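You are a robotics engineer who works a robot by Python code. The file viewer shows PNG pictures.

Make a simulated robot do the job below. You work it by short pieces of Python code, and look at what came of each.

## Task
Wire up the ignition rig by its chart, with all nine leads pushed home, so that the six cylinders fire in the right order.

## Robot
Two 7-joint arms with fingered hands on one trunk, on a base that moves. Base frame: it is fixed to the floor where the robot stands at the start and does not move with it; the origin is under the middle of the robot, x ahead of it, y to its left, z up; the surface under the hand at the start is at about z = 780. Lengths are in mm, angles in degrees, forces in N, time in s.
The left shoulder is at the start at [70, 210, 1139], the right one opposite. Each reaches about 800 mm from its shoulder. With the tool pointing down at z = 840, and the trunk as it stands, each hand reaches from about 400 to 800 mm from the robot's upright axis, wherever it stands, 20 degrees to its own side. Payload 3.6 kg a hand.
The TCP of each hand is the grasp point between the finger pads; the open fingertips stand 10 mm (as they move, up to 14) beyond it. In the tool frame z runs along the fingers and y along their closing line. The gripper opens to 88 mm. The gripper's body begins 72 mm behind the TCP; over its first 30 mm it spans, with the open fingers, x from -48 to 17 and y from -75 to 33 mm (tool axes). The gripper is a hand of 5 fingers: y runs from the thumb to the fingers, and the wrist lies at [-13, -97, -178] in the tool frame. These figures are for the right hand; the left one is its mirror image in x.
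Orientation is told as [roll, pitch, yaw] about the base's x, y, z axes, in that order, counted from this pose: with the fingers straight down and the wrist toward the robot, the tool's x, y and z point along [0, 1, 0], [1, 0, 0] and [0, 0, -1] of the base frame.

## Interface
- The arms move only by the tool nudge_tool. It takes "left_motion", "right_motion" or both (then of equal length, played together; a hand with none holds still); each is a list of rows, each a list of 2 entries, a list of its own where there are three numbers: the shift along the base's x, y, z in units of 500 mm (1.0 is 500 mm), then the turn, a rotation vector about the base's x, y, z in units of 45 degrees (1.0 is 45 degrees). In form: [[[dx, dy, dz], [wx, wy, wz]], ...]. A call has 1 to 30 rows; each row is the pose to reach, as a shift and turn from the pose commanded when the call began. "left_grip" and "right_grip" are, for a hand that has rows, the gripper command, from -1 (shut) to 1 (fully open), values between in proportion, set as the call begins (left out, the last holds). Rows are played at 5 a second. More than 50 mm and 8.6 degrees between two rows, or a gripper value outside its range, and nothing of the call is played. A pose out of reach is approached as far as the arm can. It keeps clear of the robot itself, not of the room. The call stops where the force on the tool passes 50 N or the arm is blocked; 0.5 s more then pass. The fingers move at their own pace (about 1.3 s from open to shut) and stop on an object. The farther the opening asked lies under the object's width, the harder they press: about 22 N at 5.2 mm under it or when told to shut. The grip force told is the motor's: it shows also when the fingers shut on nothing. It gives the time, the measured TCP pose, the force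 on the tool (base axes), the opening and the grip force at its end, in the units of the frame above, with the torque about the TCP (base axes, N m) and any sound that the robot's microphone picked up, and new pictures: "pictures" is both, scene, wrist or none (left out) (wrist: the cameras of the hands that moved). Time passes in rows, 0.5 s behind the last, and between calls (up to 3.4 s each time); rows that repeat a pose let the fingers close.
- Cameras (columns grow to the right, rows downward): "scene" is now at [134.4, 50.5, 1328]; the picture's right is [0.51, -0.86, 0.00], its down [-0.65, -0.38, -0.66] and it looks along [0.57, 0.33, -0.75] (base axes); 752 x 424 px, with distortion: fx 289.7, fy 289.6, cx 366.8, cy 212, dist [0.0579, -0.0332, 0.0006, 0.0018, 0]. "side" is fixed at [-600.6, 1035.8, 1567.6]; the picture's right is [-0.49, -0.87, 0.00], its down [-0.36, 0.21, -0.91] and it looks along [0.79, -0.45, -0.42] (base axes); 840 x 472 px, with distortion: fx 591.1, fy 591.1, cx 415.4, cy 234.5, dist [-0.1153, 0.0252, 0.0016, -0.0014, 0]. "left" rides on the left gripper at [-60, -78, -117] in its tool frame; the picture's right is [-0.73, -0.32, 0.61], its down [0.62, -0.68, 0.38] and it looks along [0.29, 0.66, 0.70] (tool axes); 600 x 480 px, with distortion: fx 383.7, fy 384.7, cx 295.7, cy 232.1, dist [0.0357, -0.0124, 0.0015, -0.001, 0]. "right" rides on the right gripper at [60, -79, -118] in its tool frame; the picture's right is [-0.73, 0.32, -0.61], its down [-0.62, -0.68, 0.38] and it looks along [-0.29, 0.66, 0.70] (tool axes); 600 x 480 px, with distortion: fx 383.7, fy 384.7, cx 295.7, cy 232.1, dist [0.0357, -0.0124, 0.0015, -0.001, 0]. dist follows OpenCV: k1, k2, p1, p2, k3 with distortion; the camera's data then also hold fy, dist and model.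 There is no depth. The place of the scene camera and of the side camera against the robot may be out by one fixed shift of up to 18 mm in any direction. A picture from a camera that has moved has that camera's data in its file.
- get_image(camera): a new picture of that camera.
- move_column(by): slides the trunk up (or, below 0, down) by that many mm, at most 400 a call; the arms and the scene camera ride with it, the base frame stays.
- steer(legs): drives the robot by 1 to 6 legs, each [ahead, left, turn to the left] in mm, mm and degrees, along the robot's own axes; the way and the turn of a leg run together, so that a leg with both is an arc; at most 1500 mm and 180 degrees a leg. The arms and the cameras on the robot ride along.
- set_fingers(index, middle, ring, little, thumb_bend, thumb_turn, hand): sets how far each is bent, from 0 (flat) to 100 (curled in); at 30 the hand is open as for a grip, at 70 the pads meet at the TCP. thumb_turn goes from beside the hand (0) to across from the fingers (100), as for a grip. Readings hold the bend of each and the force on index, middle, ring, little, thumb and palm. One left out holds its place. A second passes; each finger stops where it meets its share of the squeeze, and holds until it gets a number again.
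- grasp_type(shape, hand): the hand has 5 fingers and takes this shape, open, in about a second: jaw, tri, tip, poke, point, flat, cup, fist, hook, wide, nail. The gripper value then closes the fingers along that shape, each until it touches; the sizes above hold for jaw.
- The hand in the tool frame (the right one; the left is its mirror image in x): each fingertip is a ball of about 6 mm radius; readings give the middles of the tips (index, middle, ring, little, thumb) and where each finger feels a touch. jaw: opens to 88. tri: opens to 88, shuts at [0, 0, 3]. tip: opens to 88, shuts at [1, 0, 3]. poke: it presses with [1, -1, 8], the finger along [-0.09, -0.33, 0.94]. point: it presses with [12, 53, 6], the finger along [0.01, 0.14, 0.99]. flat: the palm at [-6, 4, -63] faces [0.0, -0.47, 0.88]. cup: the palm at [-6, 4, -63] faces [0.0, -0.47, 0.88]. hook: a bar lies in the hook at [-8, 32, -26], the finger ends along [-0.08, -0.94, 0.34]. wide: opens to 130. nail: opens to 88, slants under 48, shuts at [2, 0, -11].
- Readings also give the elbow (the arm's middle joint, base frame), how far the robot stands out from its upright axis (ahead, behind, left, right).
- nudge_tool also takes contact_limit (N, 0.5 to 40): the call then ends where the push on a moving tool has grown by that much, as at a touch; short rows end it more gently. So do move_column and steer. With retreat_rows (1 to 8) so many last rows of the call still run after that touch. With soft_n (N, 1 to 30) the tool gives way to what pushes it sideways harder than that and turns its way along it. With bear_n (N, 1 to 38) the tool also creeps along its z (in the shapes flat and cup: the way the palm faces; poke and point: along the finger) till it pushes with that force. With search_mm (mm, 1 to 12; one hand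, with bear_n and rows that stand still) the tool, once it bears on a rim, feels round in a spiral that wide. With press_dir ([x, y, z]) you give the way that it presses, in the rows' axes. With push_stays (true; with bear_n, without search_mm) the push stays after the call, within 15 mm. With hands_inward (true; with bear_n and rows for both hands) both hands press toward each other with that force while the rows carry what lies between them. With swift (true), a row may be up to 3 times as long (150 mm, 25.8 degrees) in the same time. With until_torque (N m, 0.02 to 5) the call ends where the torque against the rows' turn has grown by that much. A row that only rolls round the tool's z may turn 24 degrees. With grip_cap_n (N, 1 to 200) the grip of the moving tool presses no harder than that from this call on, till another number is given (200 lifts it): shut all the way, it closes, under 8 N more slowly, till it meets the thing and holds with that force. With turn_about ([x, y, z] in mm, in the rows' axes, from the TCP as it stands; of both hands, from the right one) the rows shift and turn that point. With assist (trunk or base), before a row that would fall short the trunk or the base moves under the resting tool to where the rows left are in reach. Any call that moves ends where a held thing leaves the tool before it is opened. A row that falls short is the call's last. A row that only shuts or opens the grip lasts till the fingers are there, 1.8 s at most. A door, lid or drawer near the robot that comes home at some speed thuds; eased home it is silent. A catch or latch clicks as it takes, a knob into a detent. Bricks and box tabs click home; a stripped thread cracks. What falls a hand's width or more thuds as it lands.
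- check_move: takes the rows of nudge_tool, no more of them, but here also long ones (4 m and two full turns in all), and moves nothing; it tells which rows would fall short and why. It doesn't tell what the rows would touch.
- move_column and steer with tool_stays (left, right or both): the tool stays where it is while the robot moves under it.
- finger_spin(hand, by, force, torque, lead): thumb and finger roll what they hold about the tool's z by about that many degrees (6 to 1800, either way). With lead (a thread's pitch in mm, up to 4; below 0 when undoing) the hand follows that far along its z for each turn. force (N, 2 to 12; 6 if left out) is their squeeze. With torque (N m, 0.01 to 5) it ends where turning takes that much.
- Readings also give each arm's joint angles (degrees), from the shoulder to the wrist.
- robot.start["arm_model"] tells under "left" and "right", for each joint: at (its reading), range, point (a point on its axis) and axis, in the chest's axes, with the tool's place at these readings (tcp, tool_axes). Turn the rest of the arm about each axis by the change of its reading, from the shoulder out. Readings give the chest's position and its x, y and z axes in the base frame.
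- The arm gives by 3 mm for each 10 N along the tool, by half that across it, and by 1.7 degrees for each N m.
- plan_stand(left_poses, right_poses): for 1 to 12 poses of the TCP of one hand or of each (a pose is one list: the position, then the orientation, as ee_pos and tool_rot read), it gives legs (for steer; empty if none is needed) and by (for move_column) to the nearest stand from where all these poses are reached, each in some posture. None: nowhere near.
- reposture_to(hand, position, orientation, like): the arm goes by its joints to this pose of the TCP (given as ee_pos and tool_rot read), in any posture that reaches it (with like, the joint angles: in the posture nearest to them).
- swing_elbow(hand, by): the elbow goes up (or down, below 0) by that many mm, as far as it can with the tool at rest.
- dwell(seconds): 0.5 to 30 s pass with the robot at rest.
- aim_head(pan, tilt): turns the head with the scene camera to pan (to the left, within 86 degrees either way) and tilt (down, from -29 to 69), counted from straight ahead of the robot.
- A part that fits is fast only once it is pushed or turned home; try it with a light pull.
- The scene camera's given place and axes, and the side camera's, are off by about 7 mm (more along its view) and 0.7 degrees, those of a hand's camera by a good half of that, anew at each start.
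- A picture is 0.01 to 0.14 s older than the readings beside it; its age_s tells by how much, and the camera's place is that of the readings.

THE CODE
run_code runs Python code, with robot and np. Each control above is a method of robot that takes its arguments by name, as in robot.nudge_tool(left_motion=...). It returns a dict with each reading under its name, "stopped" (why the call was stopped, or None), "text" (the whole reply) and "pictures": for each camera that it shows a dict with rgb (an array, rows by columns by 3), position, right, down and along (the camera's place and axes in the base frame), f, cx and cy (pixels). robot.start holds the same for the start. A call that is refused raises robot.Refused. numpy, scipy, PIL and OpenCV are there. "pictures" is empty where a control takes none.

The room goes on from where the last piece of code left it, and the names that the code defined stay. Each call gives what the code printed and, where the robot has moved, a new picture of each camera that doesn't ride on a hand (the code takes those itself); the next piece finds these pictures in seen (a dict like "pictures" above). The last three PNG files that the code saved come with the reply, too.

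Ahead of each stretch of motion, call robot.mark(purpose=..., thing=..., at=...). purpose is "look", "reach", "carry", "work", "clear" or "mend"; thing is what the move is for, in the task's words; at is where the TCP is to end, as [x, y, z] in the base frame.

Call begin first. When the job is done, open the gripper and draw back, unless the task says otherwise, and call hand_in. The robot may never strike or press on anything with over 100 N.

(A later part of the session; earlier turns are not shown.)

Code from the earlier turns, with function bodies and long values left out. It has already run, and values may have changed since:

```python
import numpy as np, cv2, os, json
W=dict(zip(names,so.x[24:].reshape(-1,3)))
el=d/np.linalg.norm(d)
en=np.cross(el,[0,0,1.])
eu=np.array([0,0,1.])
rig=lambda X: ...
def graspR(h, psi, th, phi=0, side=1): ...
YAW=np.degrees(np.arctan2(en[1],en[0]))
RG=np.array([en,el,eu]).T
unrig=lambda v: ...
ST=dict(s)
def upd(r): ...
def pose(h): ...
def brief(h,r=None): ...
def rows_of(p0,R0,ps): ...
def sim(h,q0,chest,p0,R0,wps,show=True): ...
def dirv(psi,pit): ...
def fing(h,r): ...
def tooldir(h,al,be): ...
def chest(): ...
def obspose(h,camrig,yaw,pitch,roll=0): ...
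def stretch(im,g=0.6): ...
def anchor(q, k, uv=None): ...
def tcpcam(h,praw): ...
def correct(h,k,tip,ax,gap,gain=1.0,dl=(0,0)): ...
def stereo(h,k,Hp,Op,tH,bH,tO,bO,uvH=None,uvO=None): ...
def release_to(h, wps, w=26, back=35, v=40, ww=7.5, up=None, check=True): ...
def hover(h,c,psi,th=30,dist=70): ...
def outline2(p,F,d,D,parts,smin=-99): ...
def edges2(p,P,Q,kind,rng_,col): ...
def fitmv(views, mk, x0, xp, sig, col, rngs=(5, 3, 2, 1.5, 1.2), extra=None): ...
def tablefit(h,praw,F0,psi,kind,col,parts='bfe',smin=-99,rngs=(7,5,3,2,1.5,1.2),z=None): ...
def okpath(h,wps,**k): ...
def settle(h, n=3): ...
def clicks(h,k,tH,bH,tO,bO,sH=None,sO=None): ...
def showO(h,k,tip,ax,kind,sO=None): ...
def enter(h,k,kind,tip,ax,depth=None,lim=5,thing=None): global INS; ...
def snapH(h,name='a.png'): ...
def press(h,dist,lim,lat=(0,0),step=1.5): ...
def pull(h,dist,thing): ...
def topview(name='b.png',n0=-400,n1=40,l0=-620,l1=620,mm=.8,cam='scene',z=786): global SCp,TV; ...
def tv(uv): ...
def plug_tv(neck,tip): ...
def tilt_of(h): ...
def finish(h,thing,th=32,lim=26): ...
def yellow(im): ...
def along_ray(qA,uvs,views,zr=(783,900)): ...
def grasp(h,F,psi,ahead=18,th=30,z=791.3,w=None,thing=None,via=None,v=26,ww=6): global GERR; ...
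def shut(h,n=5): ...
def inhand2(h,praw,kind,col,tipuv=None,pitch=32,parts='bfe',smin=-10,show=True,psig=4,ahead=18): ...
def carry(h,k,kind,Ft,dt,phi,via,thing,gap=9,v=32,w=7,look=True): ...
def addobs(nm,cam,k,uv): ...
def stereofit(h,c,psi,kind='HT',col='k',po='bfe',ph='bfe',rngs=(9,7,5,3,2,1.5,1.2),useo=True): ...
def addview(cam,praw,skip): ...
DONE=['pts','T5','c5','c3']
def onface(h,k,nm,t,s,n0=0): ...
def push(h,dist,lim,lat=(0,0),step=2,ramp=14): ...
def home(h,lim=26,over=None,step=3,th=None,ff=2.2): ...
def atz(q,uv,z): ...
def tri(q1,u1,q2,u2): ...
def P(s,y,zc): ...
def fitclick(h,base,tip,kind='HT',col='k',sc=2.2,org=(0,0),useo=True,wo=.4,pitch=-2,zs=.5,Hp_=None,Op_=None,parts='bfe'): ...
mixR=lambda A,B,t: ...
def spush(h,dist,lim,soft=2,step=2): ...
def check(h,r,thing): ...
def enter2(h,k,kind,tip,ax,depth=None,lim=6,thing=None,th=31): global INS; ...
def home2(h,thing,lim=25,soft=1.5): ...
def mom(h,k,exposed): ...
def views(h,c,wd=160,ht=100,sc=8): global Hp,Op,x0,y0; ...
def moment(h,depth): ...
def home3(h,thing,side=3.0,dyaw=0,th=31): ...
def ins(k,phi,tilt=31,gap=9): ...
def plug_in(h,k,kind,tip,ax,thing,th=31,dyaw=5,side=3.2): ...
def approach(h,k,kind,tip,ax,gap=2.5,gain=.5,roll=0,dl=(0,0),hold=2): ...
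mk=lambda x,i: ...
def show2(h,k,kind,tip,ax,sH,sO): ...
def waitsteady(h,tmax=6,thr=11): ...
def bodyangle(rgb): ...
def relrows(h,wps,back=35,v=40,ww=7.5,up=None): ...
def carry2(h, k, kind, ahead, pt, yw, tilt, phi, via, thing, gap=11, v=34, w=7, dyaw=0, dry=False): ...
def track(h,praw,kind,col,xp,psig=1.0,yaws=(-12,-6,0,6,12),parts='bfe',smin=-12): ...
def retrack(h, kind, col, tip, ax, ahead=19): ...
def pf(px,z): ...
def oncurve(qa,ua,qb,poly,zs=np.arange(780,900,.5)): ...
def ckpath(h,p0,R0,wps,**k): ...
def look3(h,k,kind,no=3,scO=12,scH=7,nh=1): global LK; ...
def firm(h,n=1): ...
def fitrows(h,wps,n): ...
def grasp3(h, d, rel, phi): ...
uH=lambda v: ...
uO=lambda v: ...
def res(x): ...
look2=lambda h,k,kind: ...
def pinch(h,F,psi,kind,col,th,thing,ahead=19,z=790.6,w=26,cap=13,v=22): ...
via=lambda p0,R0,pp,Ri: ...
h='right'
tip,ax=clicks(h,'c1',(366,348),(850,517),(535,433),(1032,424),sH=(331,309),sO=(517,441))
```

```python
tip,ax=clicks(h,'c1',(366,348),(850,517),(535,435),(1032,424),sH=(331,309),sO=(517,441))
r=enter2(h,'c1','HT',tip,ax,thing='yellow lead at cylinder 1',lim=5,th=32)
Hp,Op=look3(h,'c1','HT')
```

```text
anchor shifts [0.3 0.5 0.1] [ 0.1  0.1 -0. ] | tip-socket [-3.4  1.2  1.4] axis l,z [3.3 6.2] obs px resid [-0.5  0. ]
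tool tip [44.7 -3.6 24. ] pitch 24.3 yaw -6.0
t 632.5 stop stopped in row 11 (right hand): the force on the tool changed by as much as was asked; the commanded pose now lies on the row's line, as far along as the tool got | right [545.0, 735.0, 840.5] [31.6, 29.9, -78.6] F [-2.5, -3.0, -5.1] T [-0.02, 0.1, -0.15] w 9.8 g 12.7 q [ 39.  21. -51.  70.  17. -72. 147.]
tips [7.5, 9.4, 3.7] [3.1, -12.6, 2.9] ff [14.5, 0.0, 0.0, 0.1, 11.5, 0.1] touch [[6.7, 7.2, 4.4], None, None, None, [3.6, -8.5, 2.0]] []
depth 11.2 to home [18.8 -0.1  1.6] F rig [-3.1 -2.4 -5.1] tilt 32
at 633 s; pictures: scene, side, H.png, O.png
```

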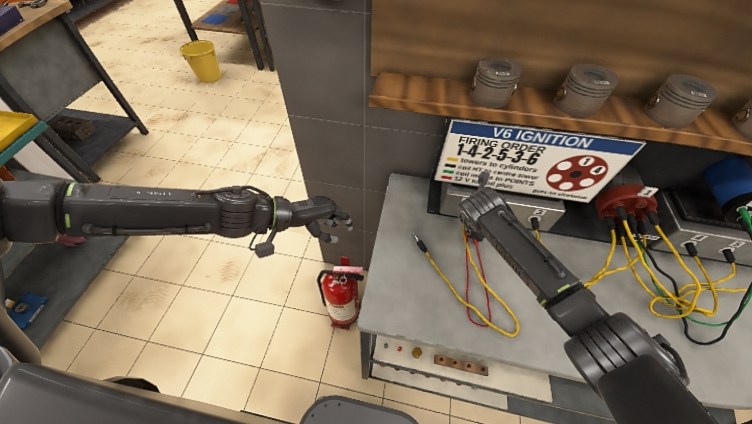

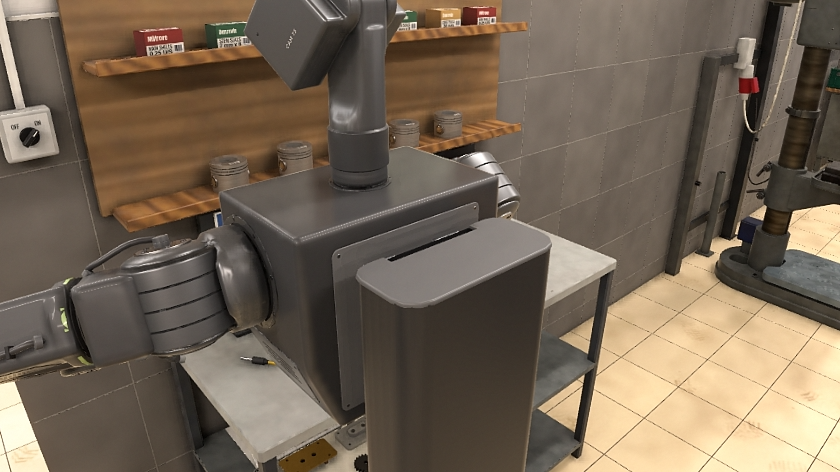

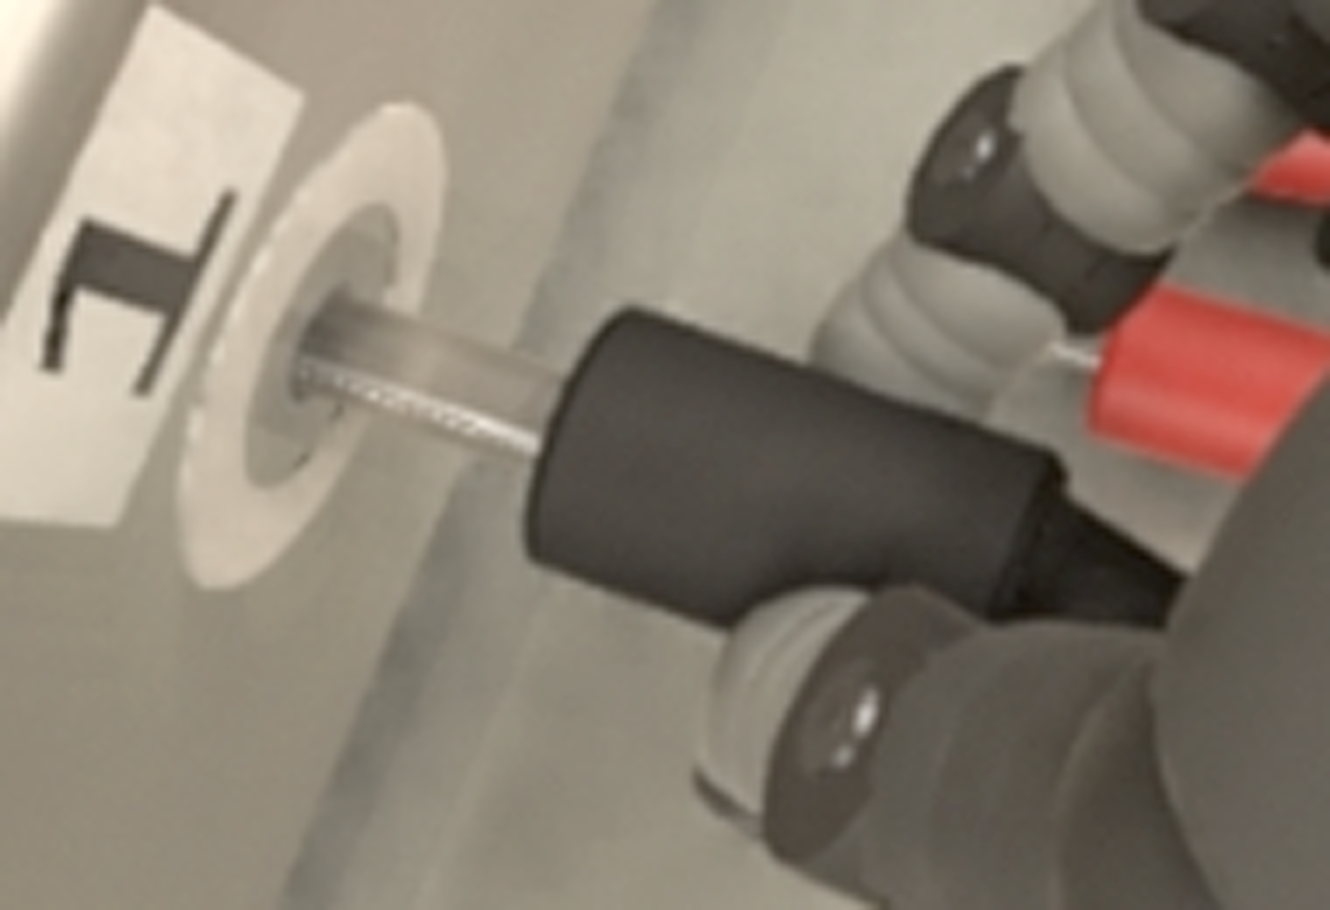

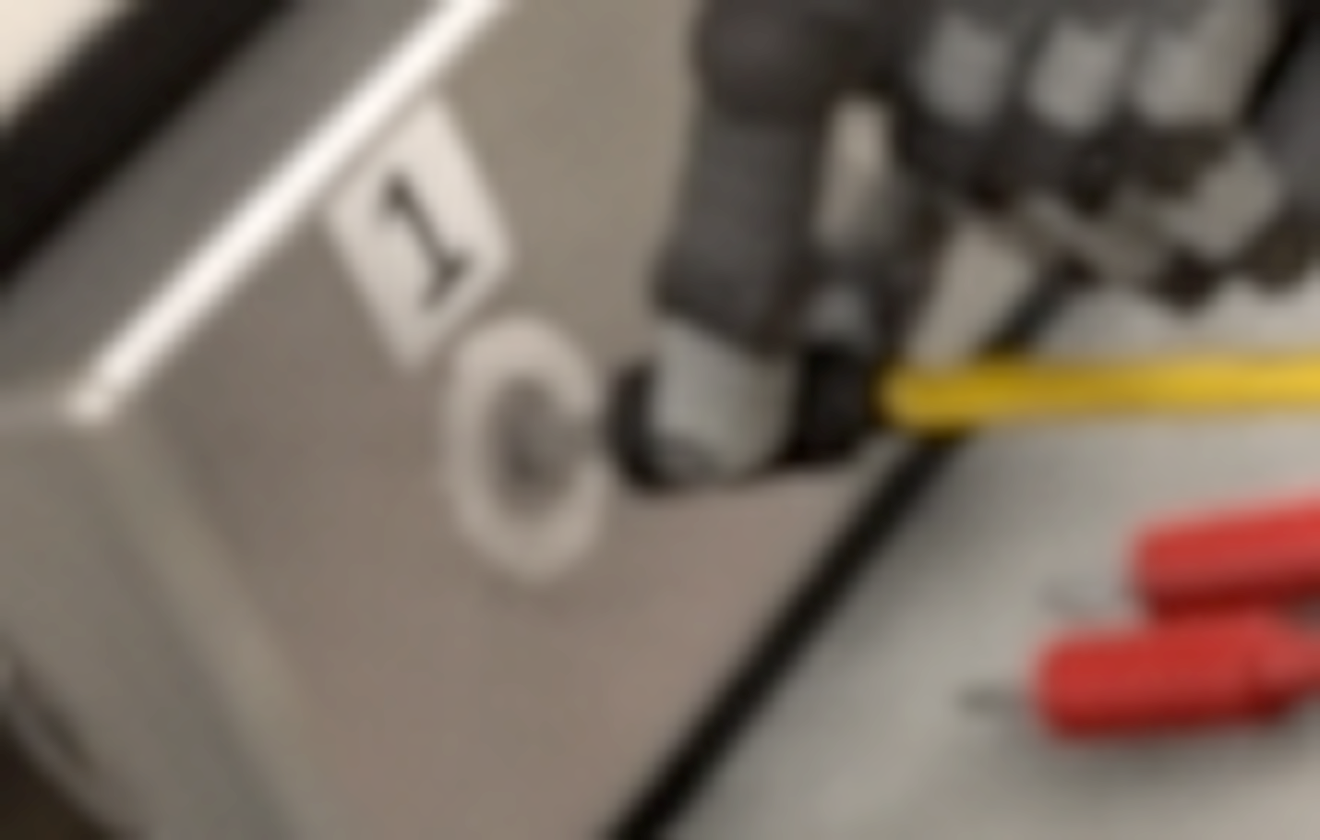

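```python
p0,R0=pose(h)
# ease the side load while firming the pinch
e=-1.2*eu-0.4*el
r=upd(robot.nudge_tool(right_motion=rows_of(p0,R0,[(p0+e,R0)]),right_grip=-1,grip_cap_n=200)); brief(h); fing(h,r)
INS['home']=INS['home']+e
print(RG.T@ST[h+'_wrist_force'])
```

```text
t 633.8 stop None | right [546.9, 735.5, 839.6] [31.6, 29.9, -78.2] F [1.1, 0.0, -0.7] T [-0.01, 0.0, 0.02] w 9.4 g 10.3 q [ 39.  21. -51.  70.  18. -72. 146.]
tips [0.6, 10.8, 4.0] [2.5, -11.2, 2.0] ff [9.5, 0.0, 0.0, 0.1, 9.5, 0.0] touch [[1.2, 8.0, 3.0], None, None, None, [2.3, -7.0, 2.6]] []
[ 1.1 -0.2 -0.7]
at 634 s; pictures: scene, side
```

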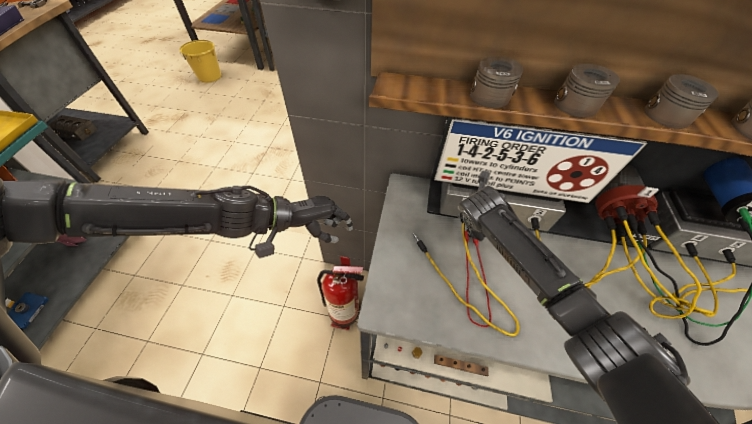

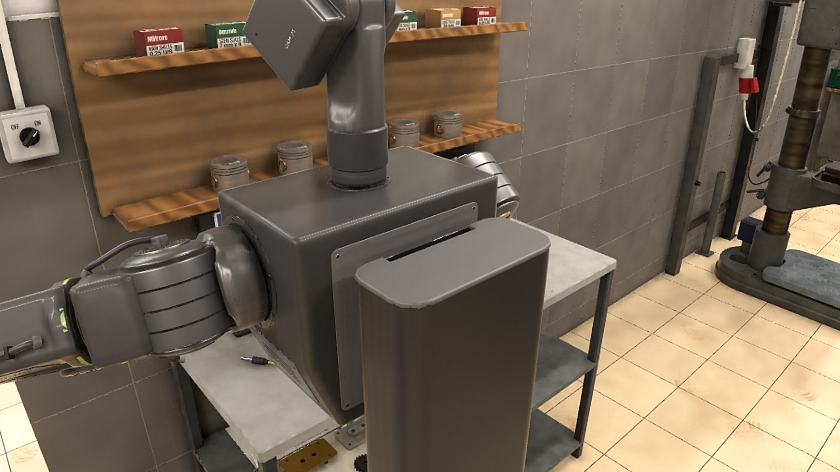

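```python
robot.mark(purpose='work',thing='yellow lead at cylinder 1',at=INS['home'].tolist())
r=home3(h,'yellow lead at cylinder 1',dyaw=3,side=2.8,th=32)
```

```text
F rig [ 1.1 -0.2 -0.7] M [-0.009, -0.026, 0.031] lever 43 dF [0.  0.7 0.6]
t 635.4 stop None | right [554.9, 737.2, 841.6] [29.7, 29.8, -82.2] F [-9.3, -1.8, -2.2] T [-0.05, 0.01, 0.02] w 8.1 g 22.6 q [ 41.  18. -50.  65.  18. -73. 147.]
tips [-0.1, 10.8, 2.2] [0.2, -10.1, 1.5] ff [22.7, 0.0, 0.1, 0.1, 21.3, 0.0] touch [[-0.2, 7.8, 1.8], None, None, None, [0.1, -6.1, 2.6]] []
to home 8.7
  F rig [-9.5  0.1 -2.2] M [-0.045, -0.098, 0.008] lever 38 dF [0.  0.2 2.6]
t 637.7 stop None | right [569.8, 740.2, 842.2] [29.4, 29.8, -82.6] F [-18.8, -5.3, 2.1] T [0.04, 0.12, -0.14] w 8.1 g 21.8 q [ 44.  15. -50.  58.  18. -71. 145.]
tips [0.4, 11.1, 4.2] [-4.0, -9.5, 0.7] ff [22.7, 0.1, 0.0, 0.1, 22.3, 0.0] touch [[-0.8, 8.8, 2.4], None, None, None, [-3.4, -5.8, 1.6]] [('heard', 'snap')]
to home [-6.5 -0.6 -1.3] F rig [-19.5  -1.4   2.1] HEARD snap
  F rig [-19.5  -1.4   2.1] M [0.067, 0.085, -0.118] lever 28 dF [ 0.  -4.2 -3. ]
t 639.1 stop None | right [564.6, 740.2, 841.3] [30.2, 29.9, -82.0] F [7.0, -0.1, -0.8] T [0.0, -0.04, 0.01] w 8.0 g 22.7 q [ 42.  17. -49.  62.  18. -72. 146.]
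tips [0.4, 11.1, 4.2] [-2.0, -9.7, 1.9] ff [22.1, 0.0, 0.0, 0.1, 20.5, 0.0] touch [[-0.2, 7.6, 3.3], None, None, None, [-1.0, -6.8, 0.9]] []
moved [-5.1  1.  -0.9] F rig [ 6.8 -1.5 -0.8]
at 639 s; pictures: scene, side, a.png
```

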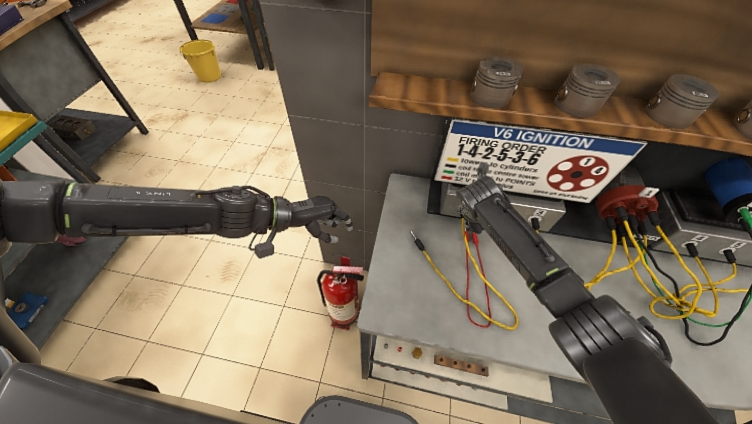

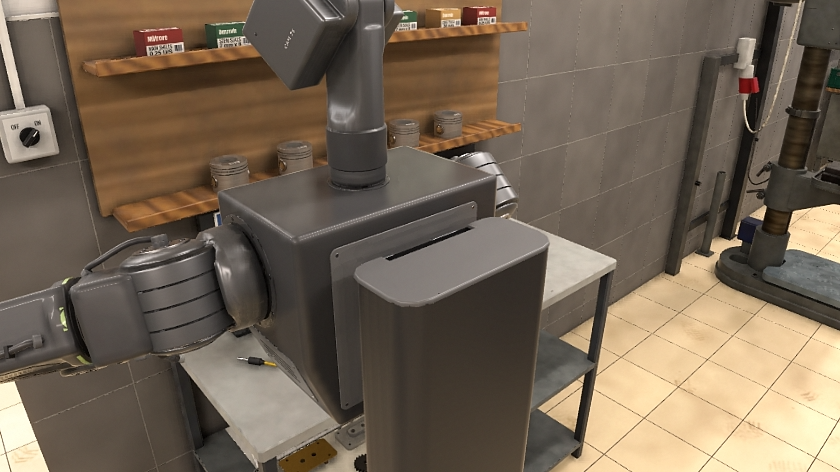

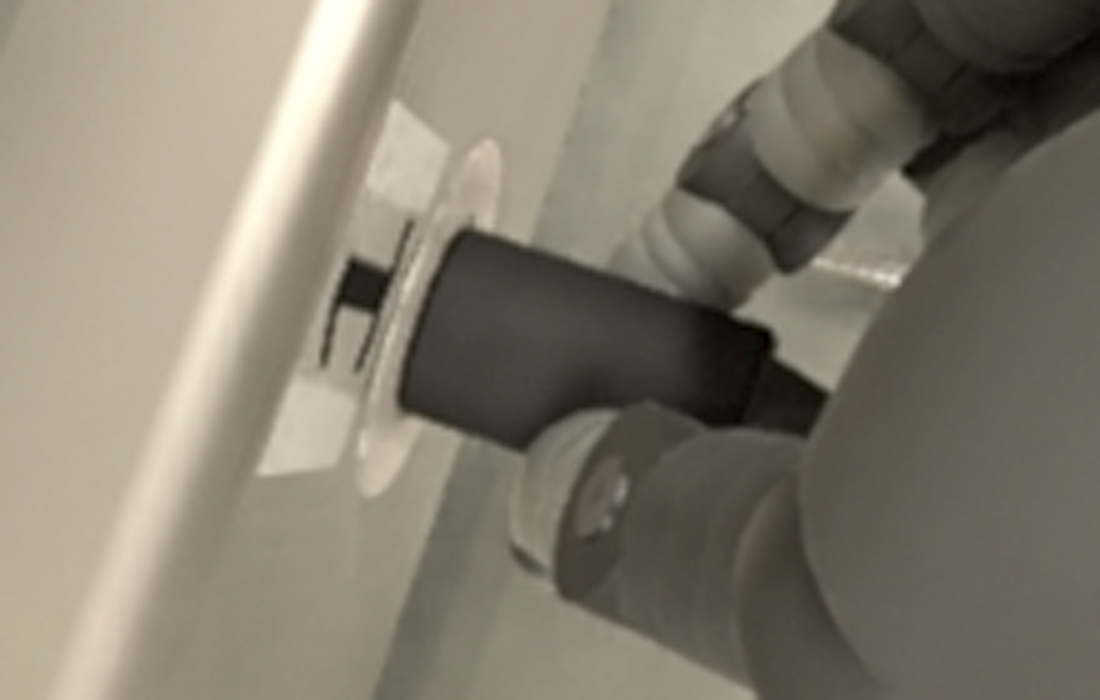

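```python
DONE.append('c1')
topview('b.png',-360,20,150,580,.4)
```

```text
at 639 s; pictures: b.png
```

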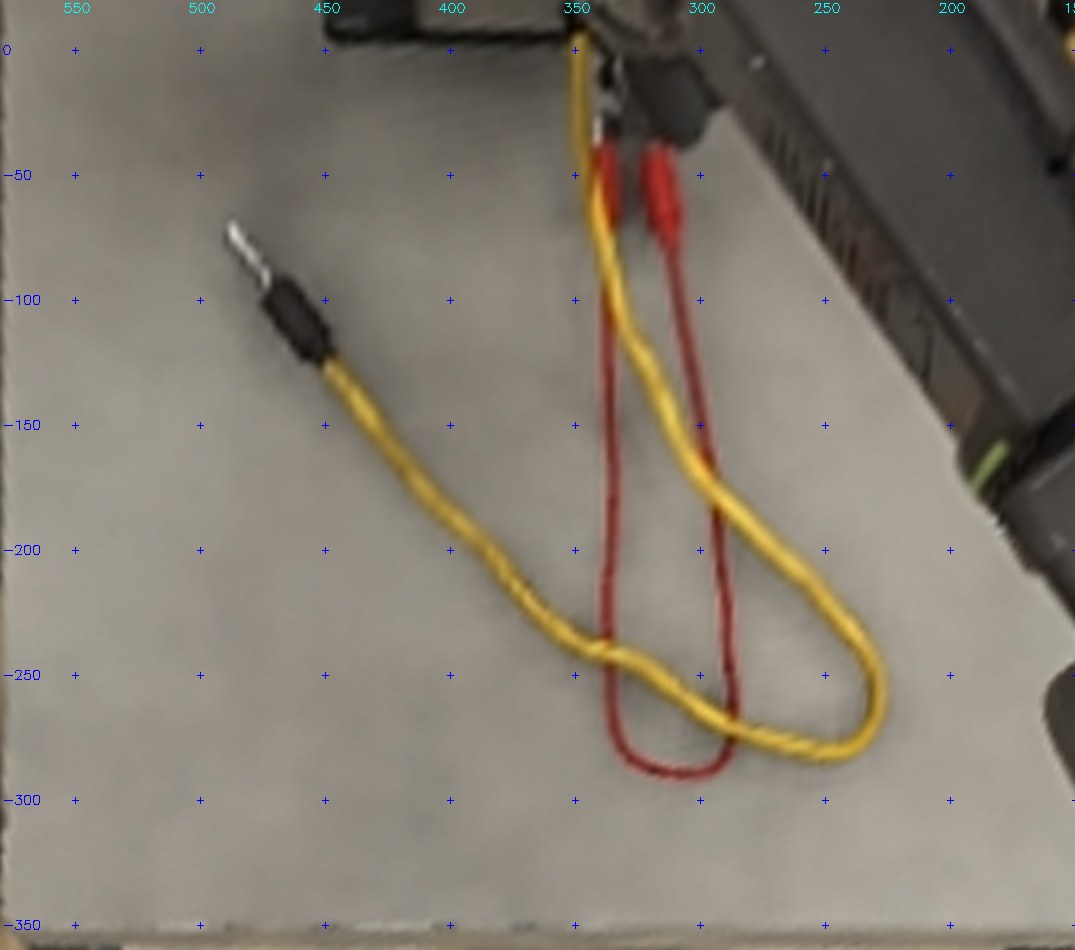

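```python
c,psi=plug_tv((328,365),(232,226))
p0,R0=pose(h)
ph,Rh=hover(h,c,psi,26,70)
Rg=graspR(h,psi,26); 
Ri=graspR(h,YAW,24,12)
pp=W['T1']-9*en-Ri@(np.array([.5,0,3.6])+49*tooldir(h,12,0))
print(rig(ph),rig(pp), 'wrist',rig(ph+Rh@[-13,-97,-178]), 'left tcp',rig(pose('left')[0]),'left wrist',rig(pose('left')[0]+pose('left')[1]@[13,-97,-178]))
sim(h,ST[h+'_joint angles'],chest(),p0,R0,[(p0-R0[:,2]*30,R0),(ph,Rh),(c+[0,0,3],Rg),(unrig([-150,420,880]),Rg),(unrig([-170,200,980]),mixR(Rg,Ri,.6)),(pp-40*en+30*eu,Ri),(pp,Ri),(pp+45*en,graspR(h,YAW,32,12))])
```

```text
plug rig [-107.9  461.3  788. ] psi rig 35 len 68
[-133.1  443.9  850.9] [-58.9   1.5 935.8] wrist [-262.1  472.7 1005.2] left tcp [-225.4  635.9  965.2] left wrist [-286.3  797.7 1071.9]
[-35.8 348.3 863.8] err 0.0 worst 0.0 margin 1 [ 35.  16. -37.  73.  10. -80. 140.] elbow [ 261. -281. -231.]
[-133.1  443.9  850.9] err 0.0 worst 1.8 margin 10 [  7.  -8. -21.  92. -38. -71.  88.] elbow [ 130. -158. -297.]
[-107.9  461.3  791. ] err 0.0 worst 0.0 margin 17 [ 15.  -6. -28.  73. -37. -64. 103.] elbow [ 170. -169. -288.]
[-150.  420.  880.] err 0.0 worst 0.0 margin 8 [  2.  -9. -17. 103. -37. -73.  79.] elbow [ 109. -154. -300.]
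[-170.  200.  980.] err 40.3 worst 40.3 margin 0 [ 20. -23.  30. 121. -35. -81.  42.] elbow [ 192. -105. -261.]
[-98.9   1.5 965.8] err 0.0 worst 9.7 margin 15 [ 62.  -8.  77.  80. -52. -62.  31.] elbow [ 345. -199. -136.]
[-58.9   1.5 935.8] err 0.0 worst 0.0 margin 20 [ 63.  -3.  77.  64. -57. -54.  41.] elbow [ 345. -225. -135.]
[-13.9   1.5 935.8] err 0.0 worst 0.0 margin 25 [ 61.   2.  71.  53. -52. -48.  52.] elbow [ 340. -248. -141.]
at 639 s; pictures: none, as the robot has not moved
```

```python
q1=sim(h,ST[h+'_joint angles'],chest(),p0,R0,[(p0-R0[:,2]*30,R0),(ph,Rh),(c+[0,0,3],Rg)],show=False)
for nm,wps in {
 'A':[(unrig([-130,440,850]),Rg),(unrig([-150,300,900]),graspR(h,YAW+25,24,12)),(unrig([-150,150,950]),graspR(h,YAW+12,22,20)),(unrig([-120,30,975]),graspR(h,YAW+3,22,14)),(pp-30*en+15*eu,Ri),(pp,Ri)],
 'B':[(unrig([-130,440,850]),Rg),(unrig([-140,300,900]),graspR(h,YAW+35,22,5)),(unrig([-140,150,950]),graspR(h,YAW+25,20,12)),(unrig([-120,30,975]),graspR(h,YAW+8,22,14)),(pp-30*en+15*eu,Ri),(pp,Ri)],
 'C':[(unrig([-130,440,850]),Rg),(unrig([-140,300,900]),graspR(h,YAW+35,26,20)),(unrig([-140,150,950]),graspR(h,YAW+25,24,25)),(unrig([-120,30,975]),graspR(h,YAW+8,22,16)),(pp-30*en+15*eu,Ri),(pp,Ri)]}.items():
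    print(nm); sim(h,q1,chest(),c+[0,0,3],Rg,wps)
    print(ckpath(h,ph,Rh,[(c+[0,0,3],Rg)]+wps))
```

```text
A
[-130.  440.  850.] err 0.0 worst 0.0 margin 10 [  7.  -7. -21.  92. -37. -71.  88.] elbow [ 133. -162. -297.]
[-150.  300.  900.] err 11.1 worst 11.1 margin 0 [  8. -13.   8. 109. -24. -81.  61.] elbow [ 138. -147. -293.]
[-150.  150.  950.] err 37.8 worst 46.7 margin 0 [ 45. -23.  61. 105. -39. -81.  25.] elbow [ 285. -115. -197.]
[-120.   30.  975.] err 0.0 worst 21.6 margin 10 [ 76. -13.  94.  89. -61. -56.  15.] elbow [ 364. -169.  -74.]
[-88.9   1.5 950.8] err 0.0 worst 0.0 margin 16 [ 70.  -7.  90.  75. -61. -51.  27.] elbow [ 359. -201. -102.]
[-58.9   1.5 935.8] err 0.0 worst 0.0 margin 19 [ 67.  -4.  85.  64. -63. -51.  38.] elbow [ 353. -222. -117.]
(7, 'every row is in reach')
B
[-130.  440.  850.] err 0.0 worst 0.0 margin 10 [  7.  -7. -21.  92. -37. -71.  88.] elbow [ 133. -162. -297.]
[-140.  300.  900.] err 0.0 worst 0.0 margin 2 [  7.  -5.   2. 108. -20. -79.  58.] elbow [ 134. -185. -300.]
[-140.  150.  950.] err 13.6 worst 27.2 margin 0 [ 36. -20.  49. 105. -30. -81.  19.] elbow [ 258. -128. -228.]
[-120.   30.  975.] err 0.0 worst 0.0 margin 11 [ 71. -12.  88.  89. -55. -62.  11.] elbow [ 359. -174.  -97.]
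[-88.9   1.5 950.8] err 0.0 worst 0.0 margin 16 [ 69.  -7.  88.  75. -60. -52.  28.] elbow [ 357. -201. -108.]
[-58.9   1.5 935.8] err 0.0 worst 0.0 margin 20 [ 66.  -3.  84.  64. -62. -51.  38.] elbow [ 352. -222. -120.]
(7, 'every row is in reach')
C
[-130.  440.  850.] err 0.0 worst 0.0 margin 10 [  7.  -7. -21.  92. -37. -71.  88.] elbow [ 133. -162. -297.]
[-140.  300.  900.] err 37.1 worst 37.1 margin 0 [ 12.  22. -13. 106.  13. -81.  85.] elbow [ 156. -321. -275.]
[-140.  150.  950.] err 0.0 worst 0.0 margin 20 [ 47.  71. -62. 100.  58. -61. 111.] elbow [ 169. -493.  -76.]
[-120.   30.  975.] err 0.0 worst 0.0 margin 17 [ 59.  73. -71.  88.  55. -64. 115.] elbow [ 173. -497.  -53.]
[-88.9   1.5 950.8] err 0.0 worst 0.0 margin 17 [ 59.  65. -73.  75.  48. -64. 122.] elbow [ 205. -479.  -73.]
[-58.9   1.5 935.8] err 0.0 worst 0.0 margin 20 [ 60.  58. -72.  64.  47. -61. 118.] elbow [ 235. -456.  -87.]
(7, 'every row is in reach')
at 639 s; pictures: scene, side
```

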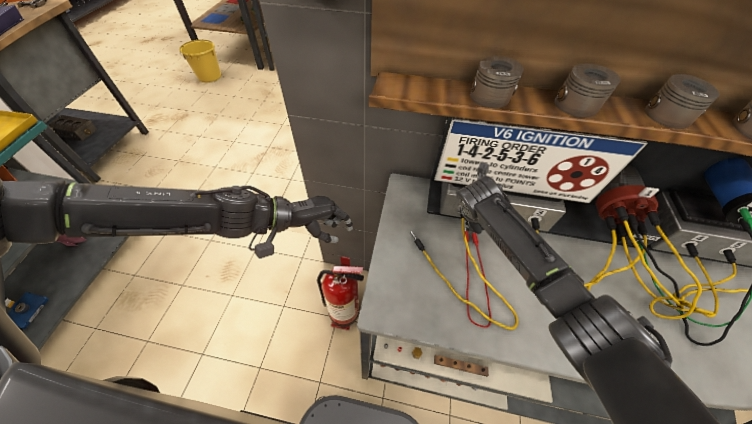

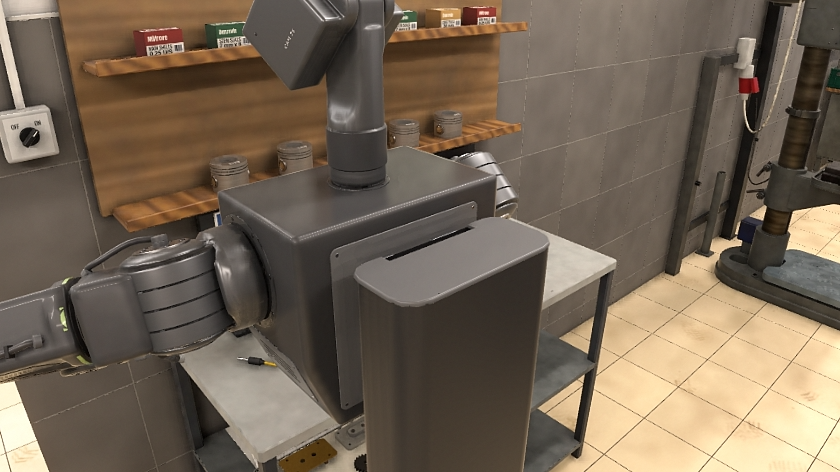

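```python
robot.mark(purpose='reach',thing='second plug of the last yellow lead',at=ph.tolist())
r=release_to(h,[(ph,Rh)],w=26,back=30)
views(h,c)
```

```text
t 644.0 stop None | right [436.0, 800.0, 852.0] [26.0, -0.1, -43.6] F [1.0, -0.3, 0.7] T [0.02, 0.0, -0.03] w 27.8 g 0.0 q [  69.   21. -114.   93.   24.  -81.  162.]
at 644 s; pictures: scene, side, a.png, b.png
```

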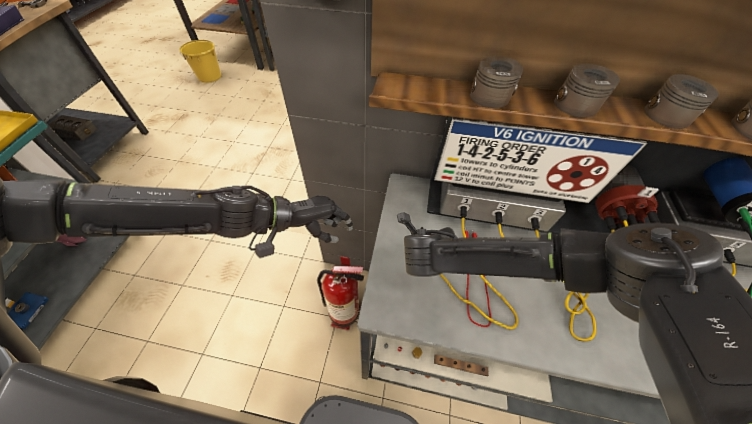

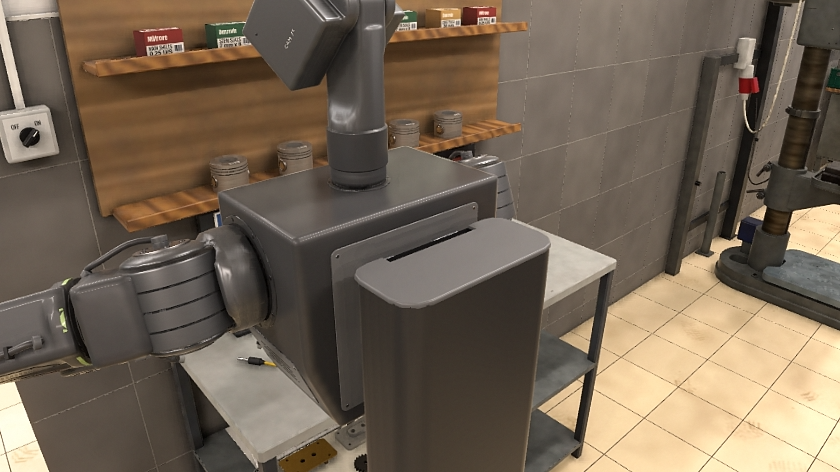

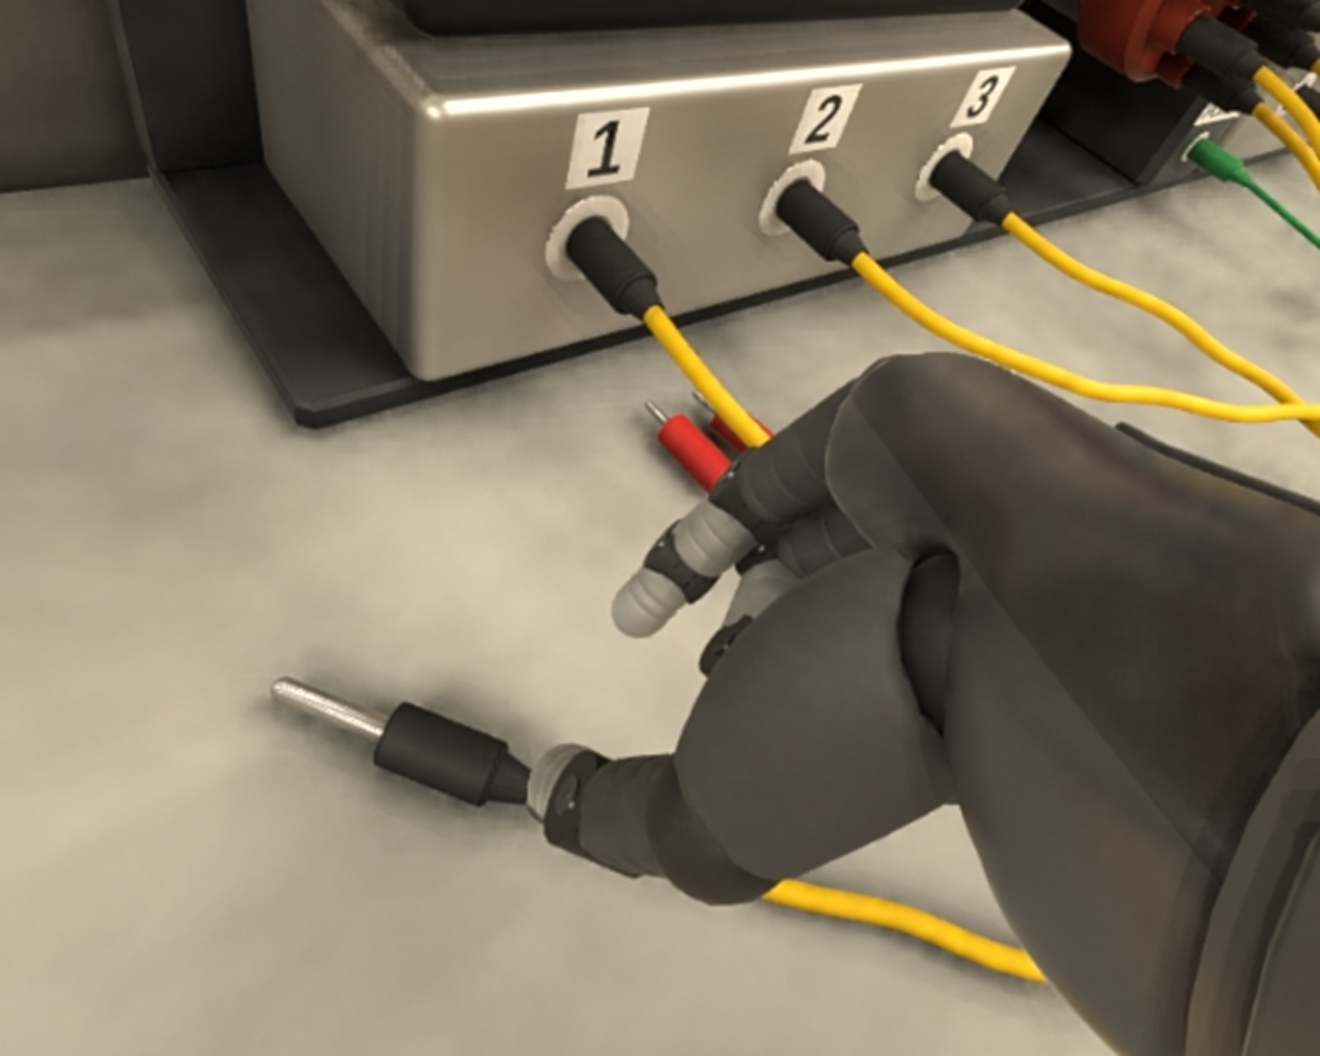

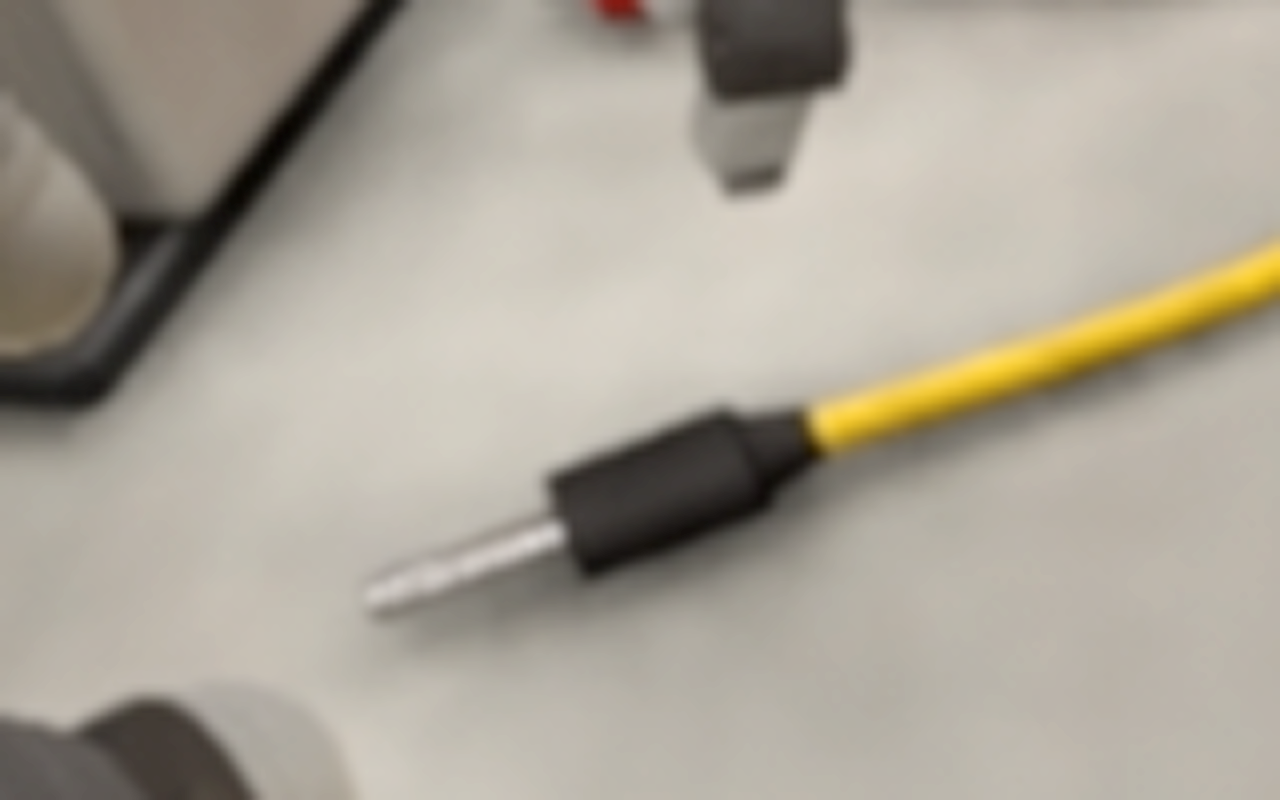

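```python
x=fitclick(h,(390,733),(272,687),'HT','k',useo=True,pitch=-1)
F,psi=x[:3],x[3]
Rg=graspR(h,psi,26); d=dirv(psi,0); tg=F-19*d-Rg@np.array([.4,.3,3.]); tg[2]=790.6
p0,R0=pose(h)
wC=[(unrig([-130,440,850]),Rg),(unrig([-140,300,900]),graspR(h,YAW+28,26,20)),(unrig([-140,150,950]),graspR(h,YAW+15,24,25)),(unrig([-120,30,975]),graspR(h,YAW+4,22,16)),(pp-30*en+15*eu,Ri),(pp,Ri)]
print(okpath(h,[(tg,Rg)]+wC,v=45,w=8))
sim(h,ST[h+'_joint angles'],chest(),p0,R0,[(tg,Rg)]+wC)
```

```text
plug front [-96.4 469.4 787. ] psi rig 36.9 pitch -0.5 rms 0.16
(16, 'every row is in reach')
[-113.1  457.2  790.6] err 0.0 worst 0.0 margin 10 [ 25.  10. -54.  74. -18. -71. 119.] elbow [ 215. -240. -270.]
[-130.  440.  850.] err 0.0 worst 0.0 margin 10 [  8.  -5. -23.  92. -34. -71.  88.] elbow [ 136. -174. -298.]
[-140.  300.  900.] err 59.3 worst 59.3 margin 0 [ 10.  -1.   4. 106.  -7. -81.  69.] elbow [ 152. -208. -297.]
[-140.  150.  950.] err 0.0 worst 91.5 margin 14 [ 42.  69. -57. 101.  52. -67. 122.] elbow [ 171. -489.  -89.]
[-120.   30.  975.] err 0.0 worst 0.0 margin 14 [ 60.  72. -73.  87.  54. -67. 120.] elbow [ 178. -495.  -55.]
[-88.9   1.5 950.8] err 0.0 worst 0.0 margin 18 [ 59.  65. -73.  75.  48. -63. 122.] elbow [ 207. -477.  -73.]
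[-58.9   1.5 935.8] err 0.0 worst 0.0 margin 20 [ 60.  57. -72.  63.  47. -61. 118.] elbow [ 236. -455.  -88.]
at 644 s; pictures: scene, side, a.png
```

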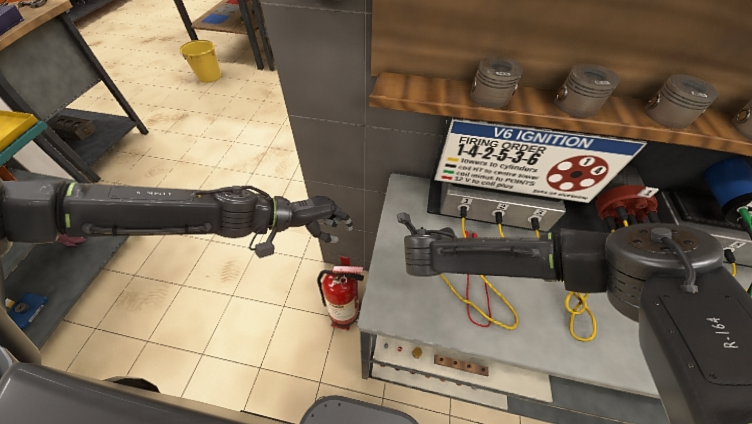

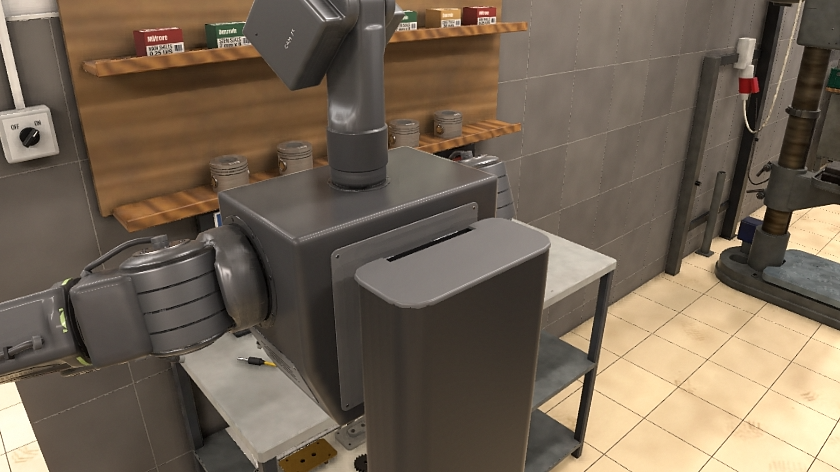

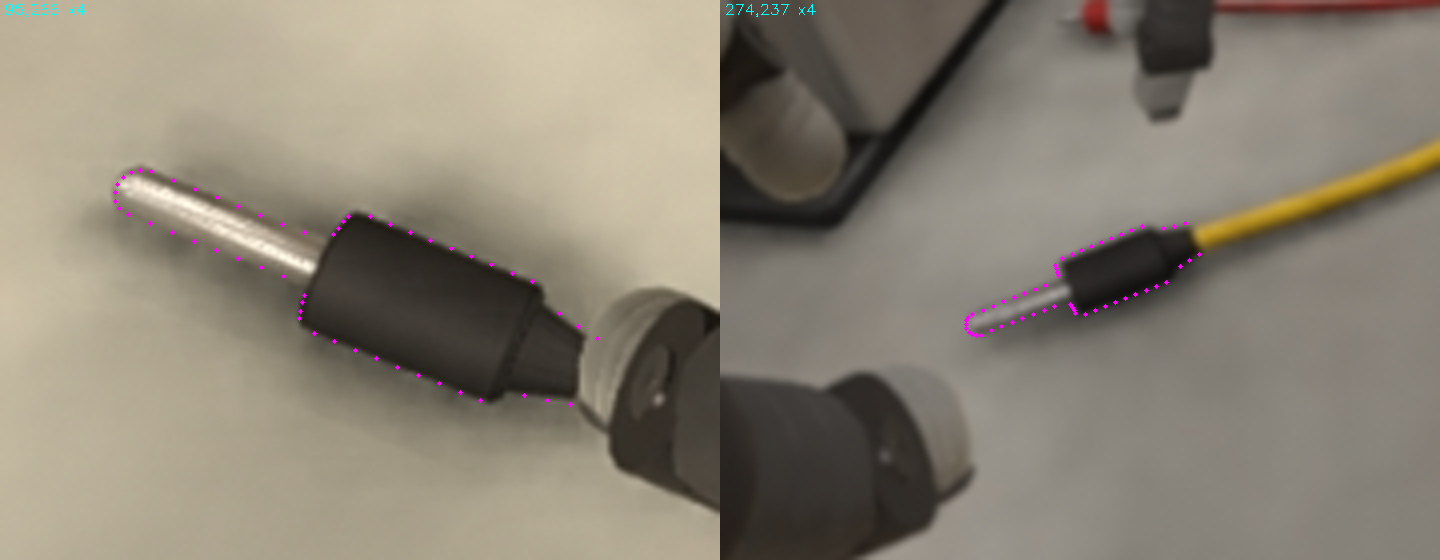

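```python
Ft,dt=pinch(h,F,psi,'HT','k',26,'second plug of the last yellow lead',ahead=19,z=790.6,w=26,cap=13)
```

```text
t 646.1 stop None | right [453.0, 817.1, 789.4] [25.7, 0.0, -41.5] F [0.1, 0.4, 0.6] T [0.01, 0.01, 0.03] w 22.8 g 0.0 q [  62.   14. -115.   75.   20.  -70.  160.]
tips [0.5, 10.6, 2.1] [0.6, -12.2, 1.4] ff [2.6, 0.0, 0.1, 0.1, 3.6, 0.0] touch [[1.0, 7.2, 2.3], None, None, None, [-0.6, -7.9, 3.8]] []
err [ 0.9 -0.5  1.2]
t 647.8 stop None | right [452.9, 815.7, 789.9] [25.8, 0.0, -41.5] F [0.4, 0.4, 2.5] T [0.02, 0.01, -0.02] w 15.0 g 6.1 q [  62.   14. -115.   75.   20.  -70.  160.]
tips [1.2, 10.6, 2.9] [0.9, -13.1, 1.7] ff [4.3, 0.1, 0.0, 0.0, 4.9, 0.0] touch [[0.8, 6.8, 3.8], None, None, None, [0.6, -9.0, 3.2]] []
in hand: ahead,y,up,pitch,yaw [19.7  0.5 -1.5 26.5 -1.6] score 26.9 rms 0.08 sd [0.1 0.3 0.6 1.6 1.1] tip [44.3 -0.9 26.1]
at 648 s; pictures: scene, side, a.png
```

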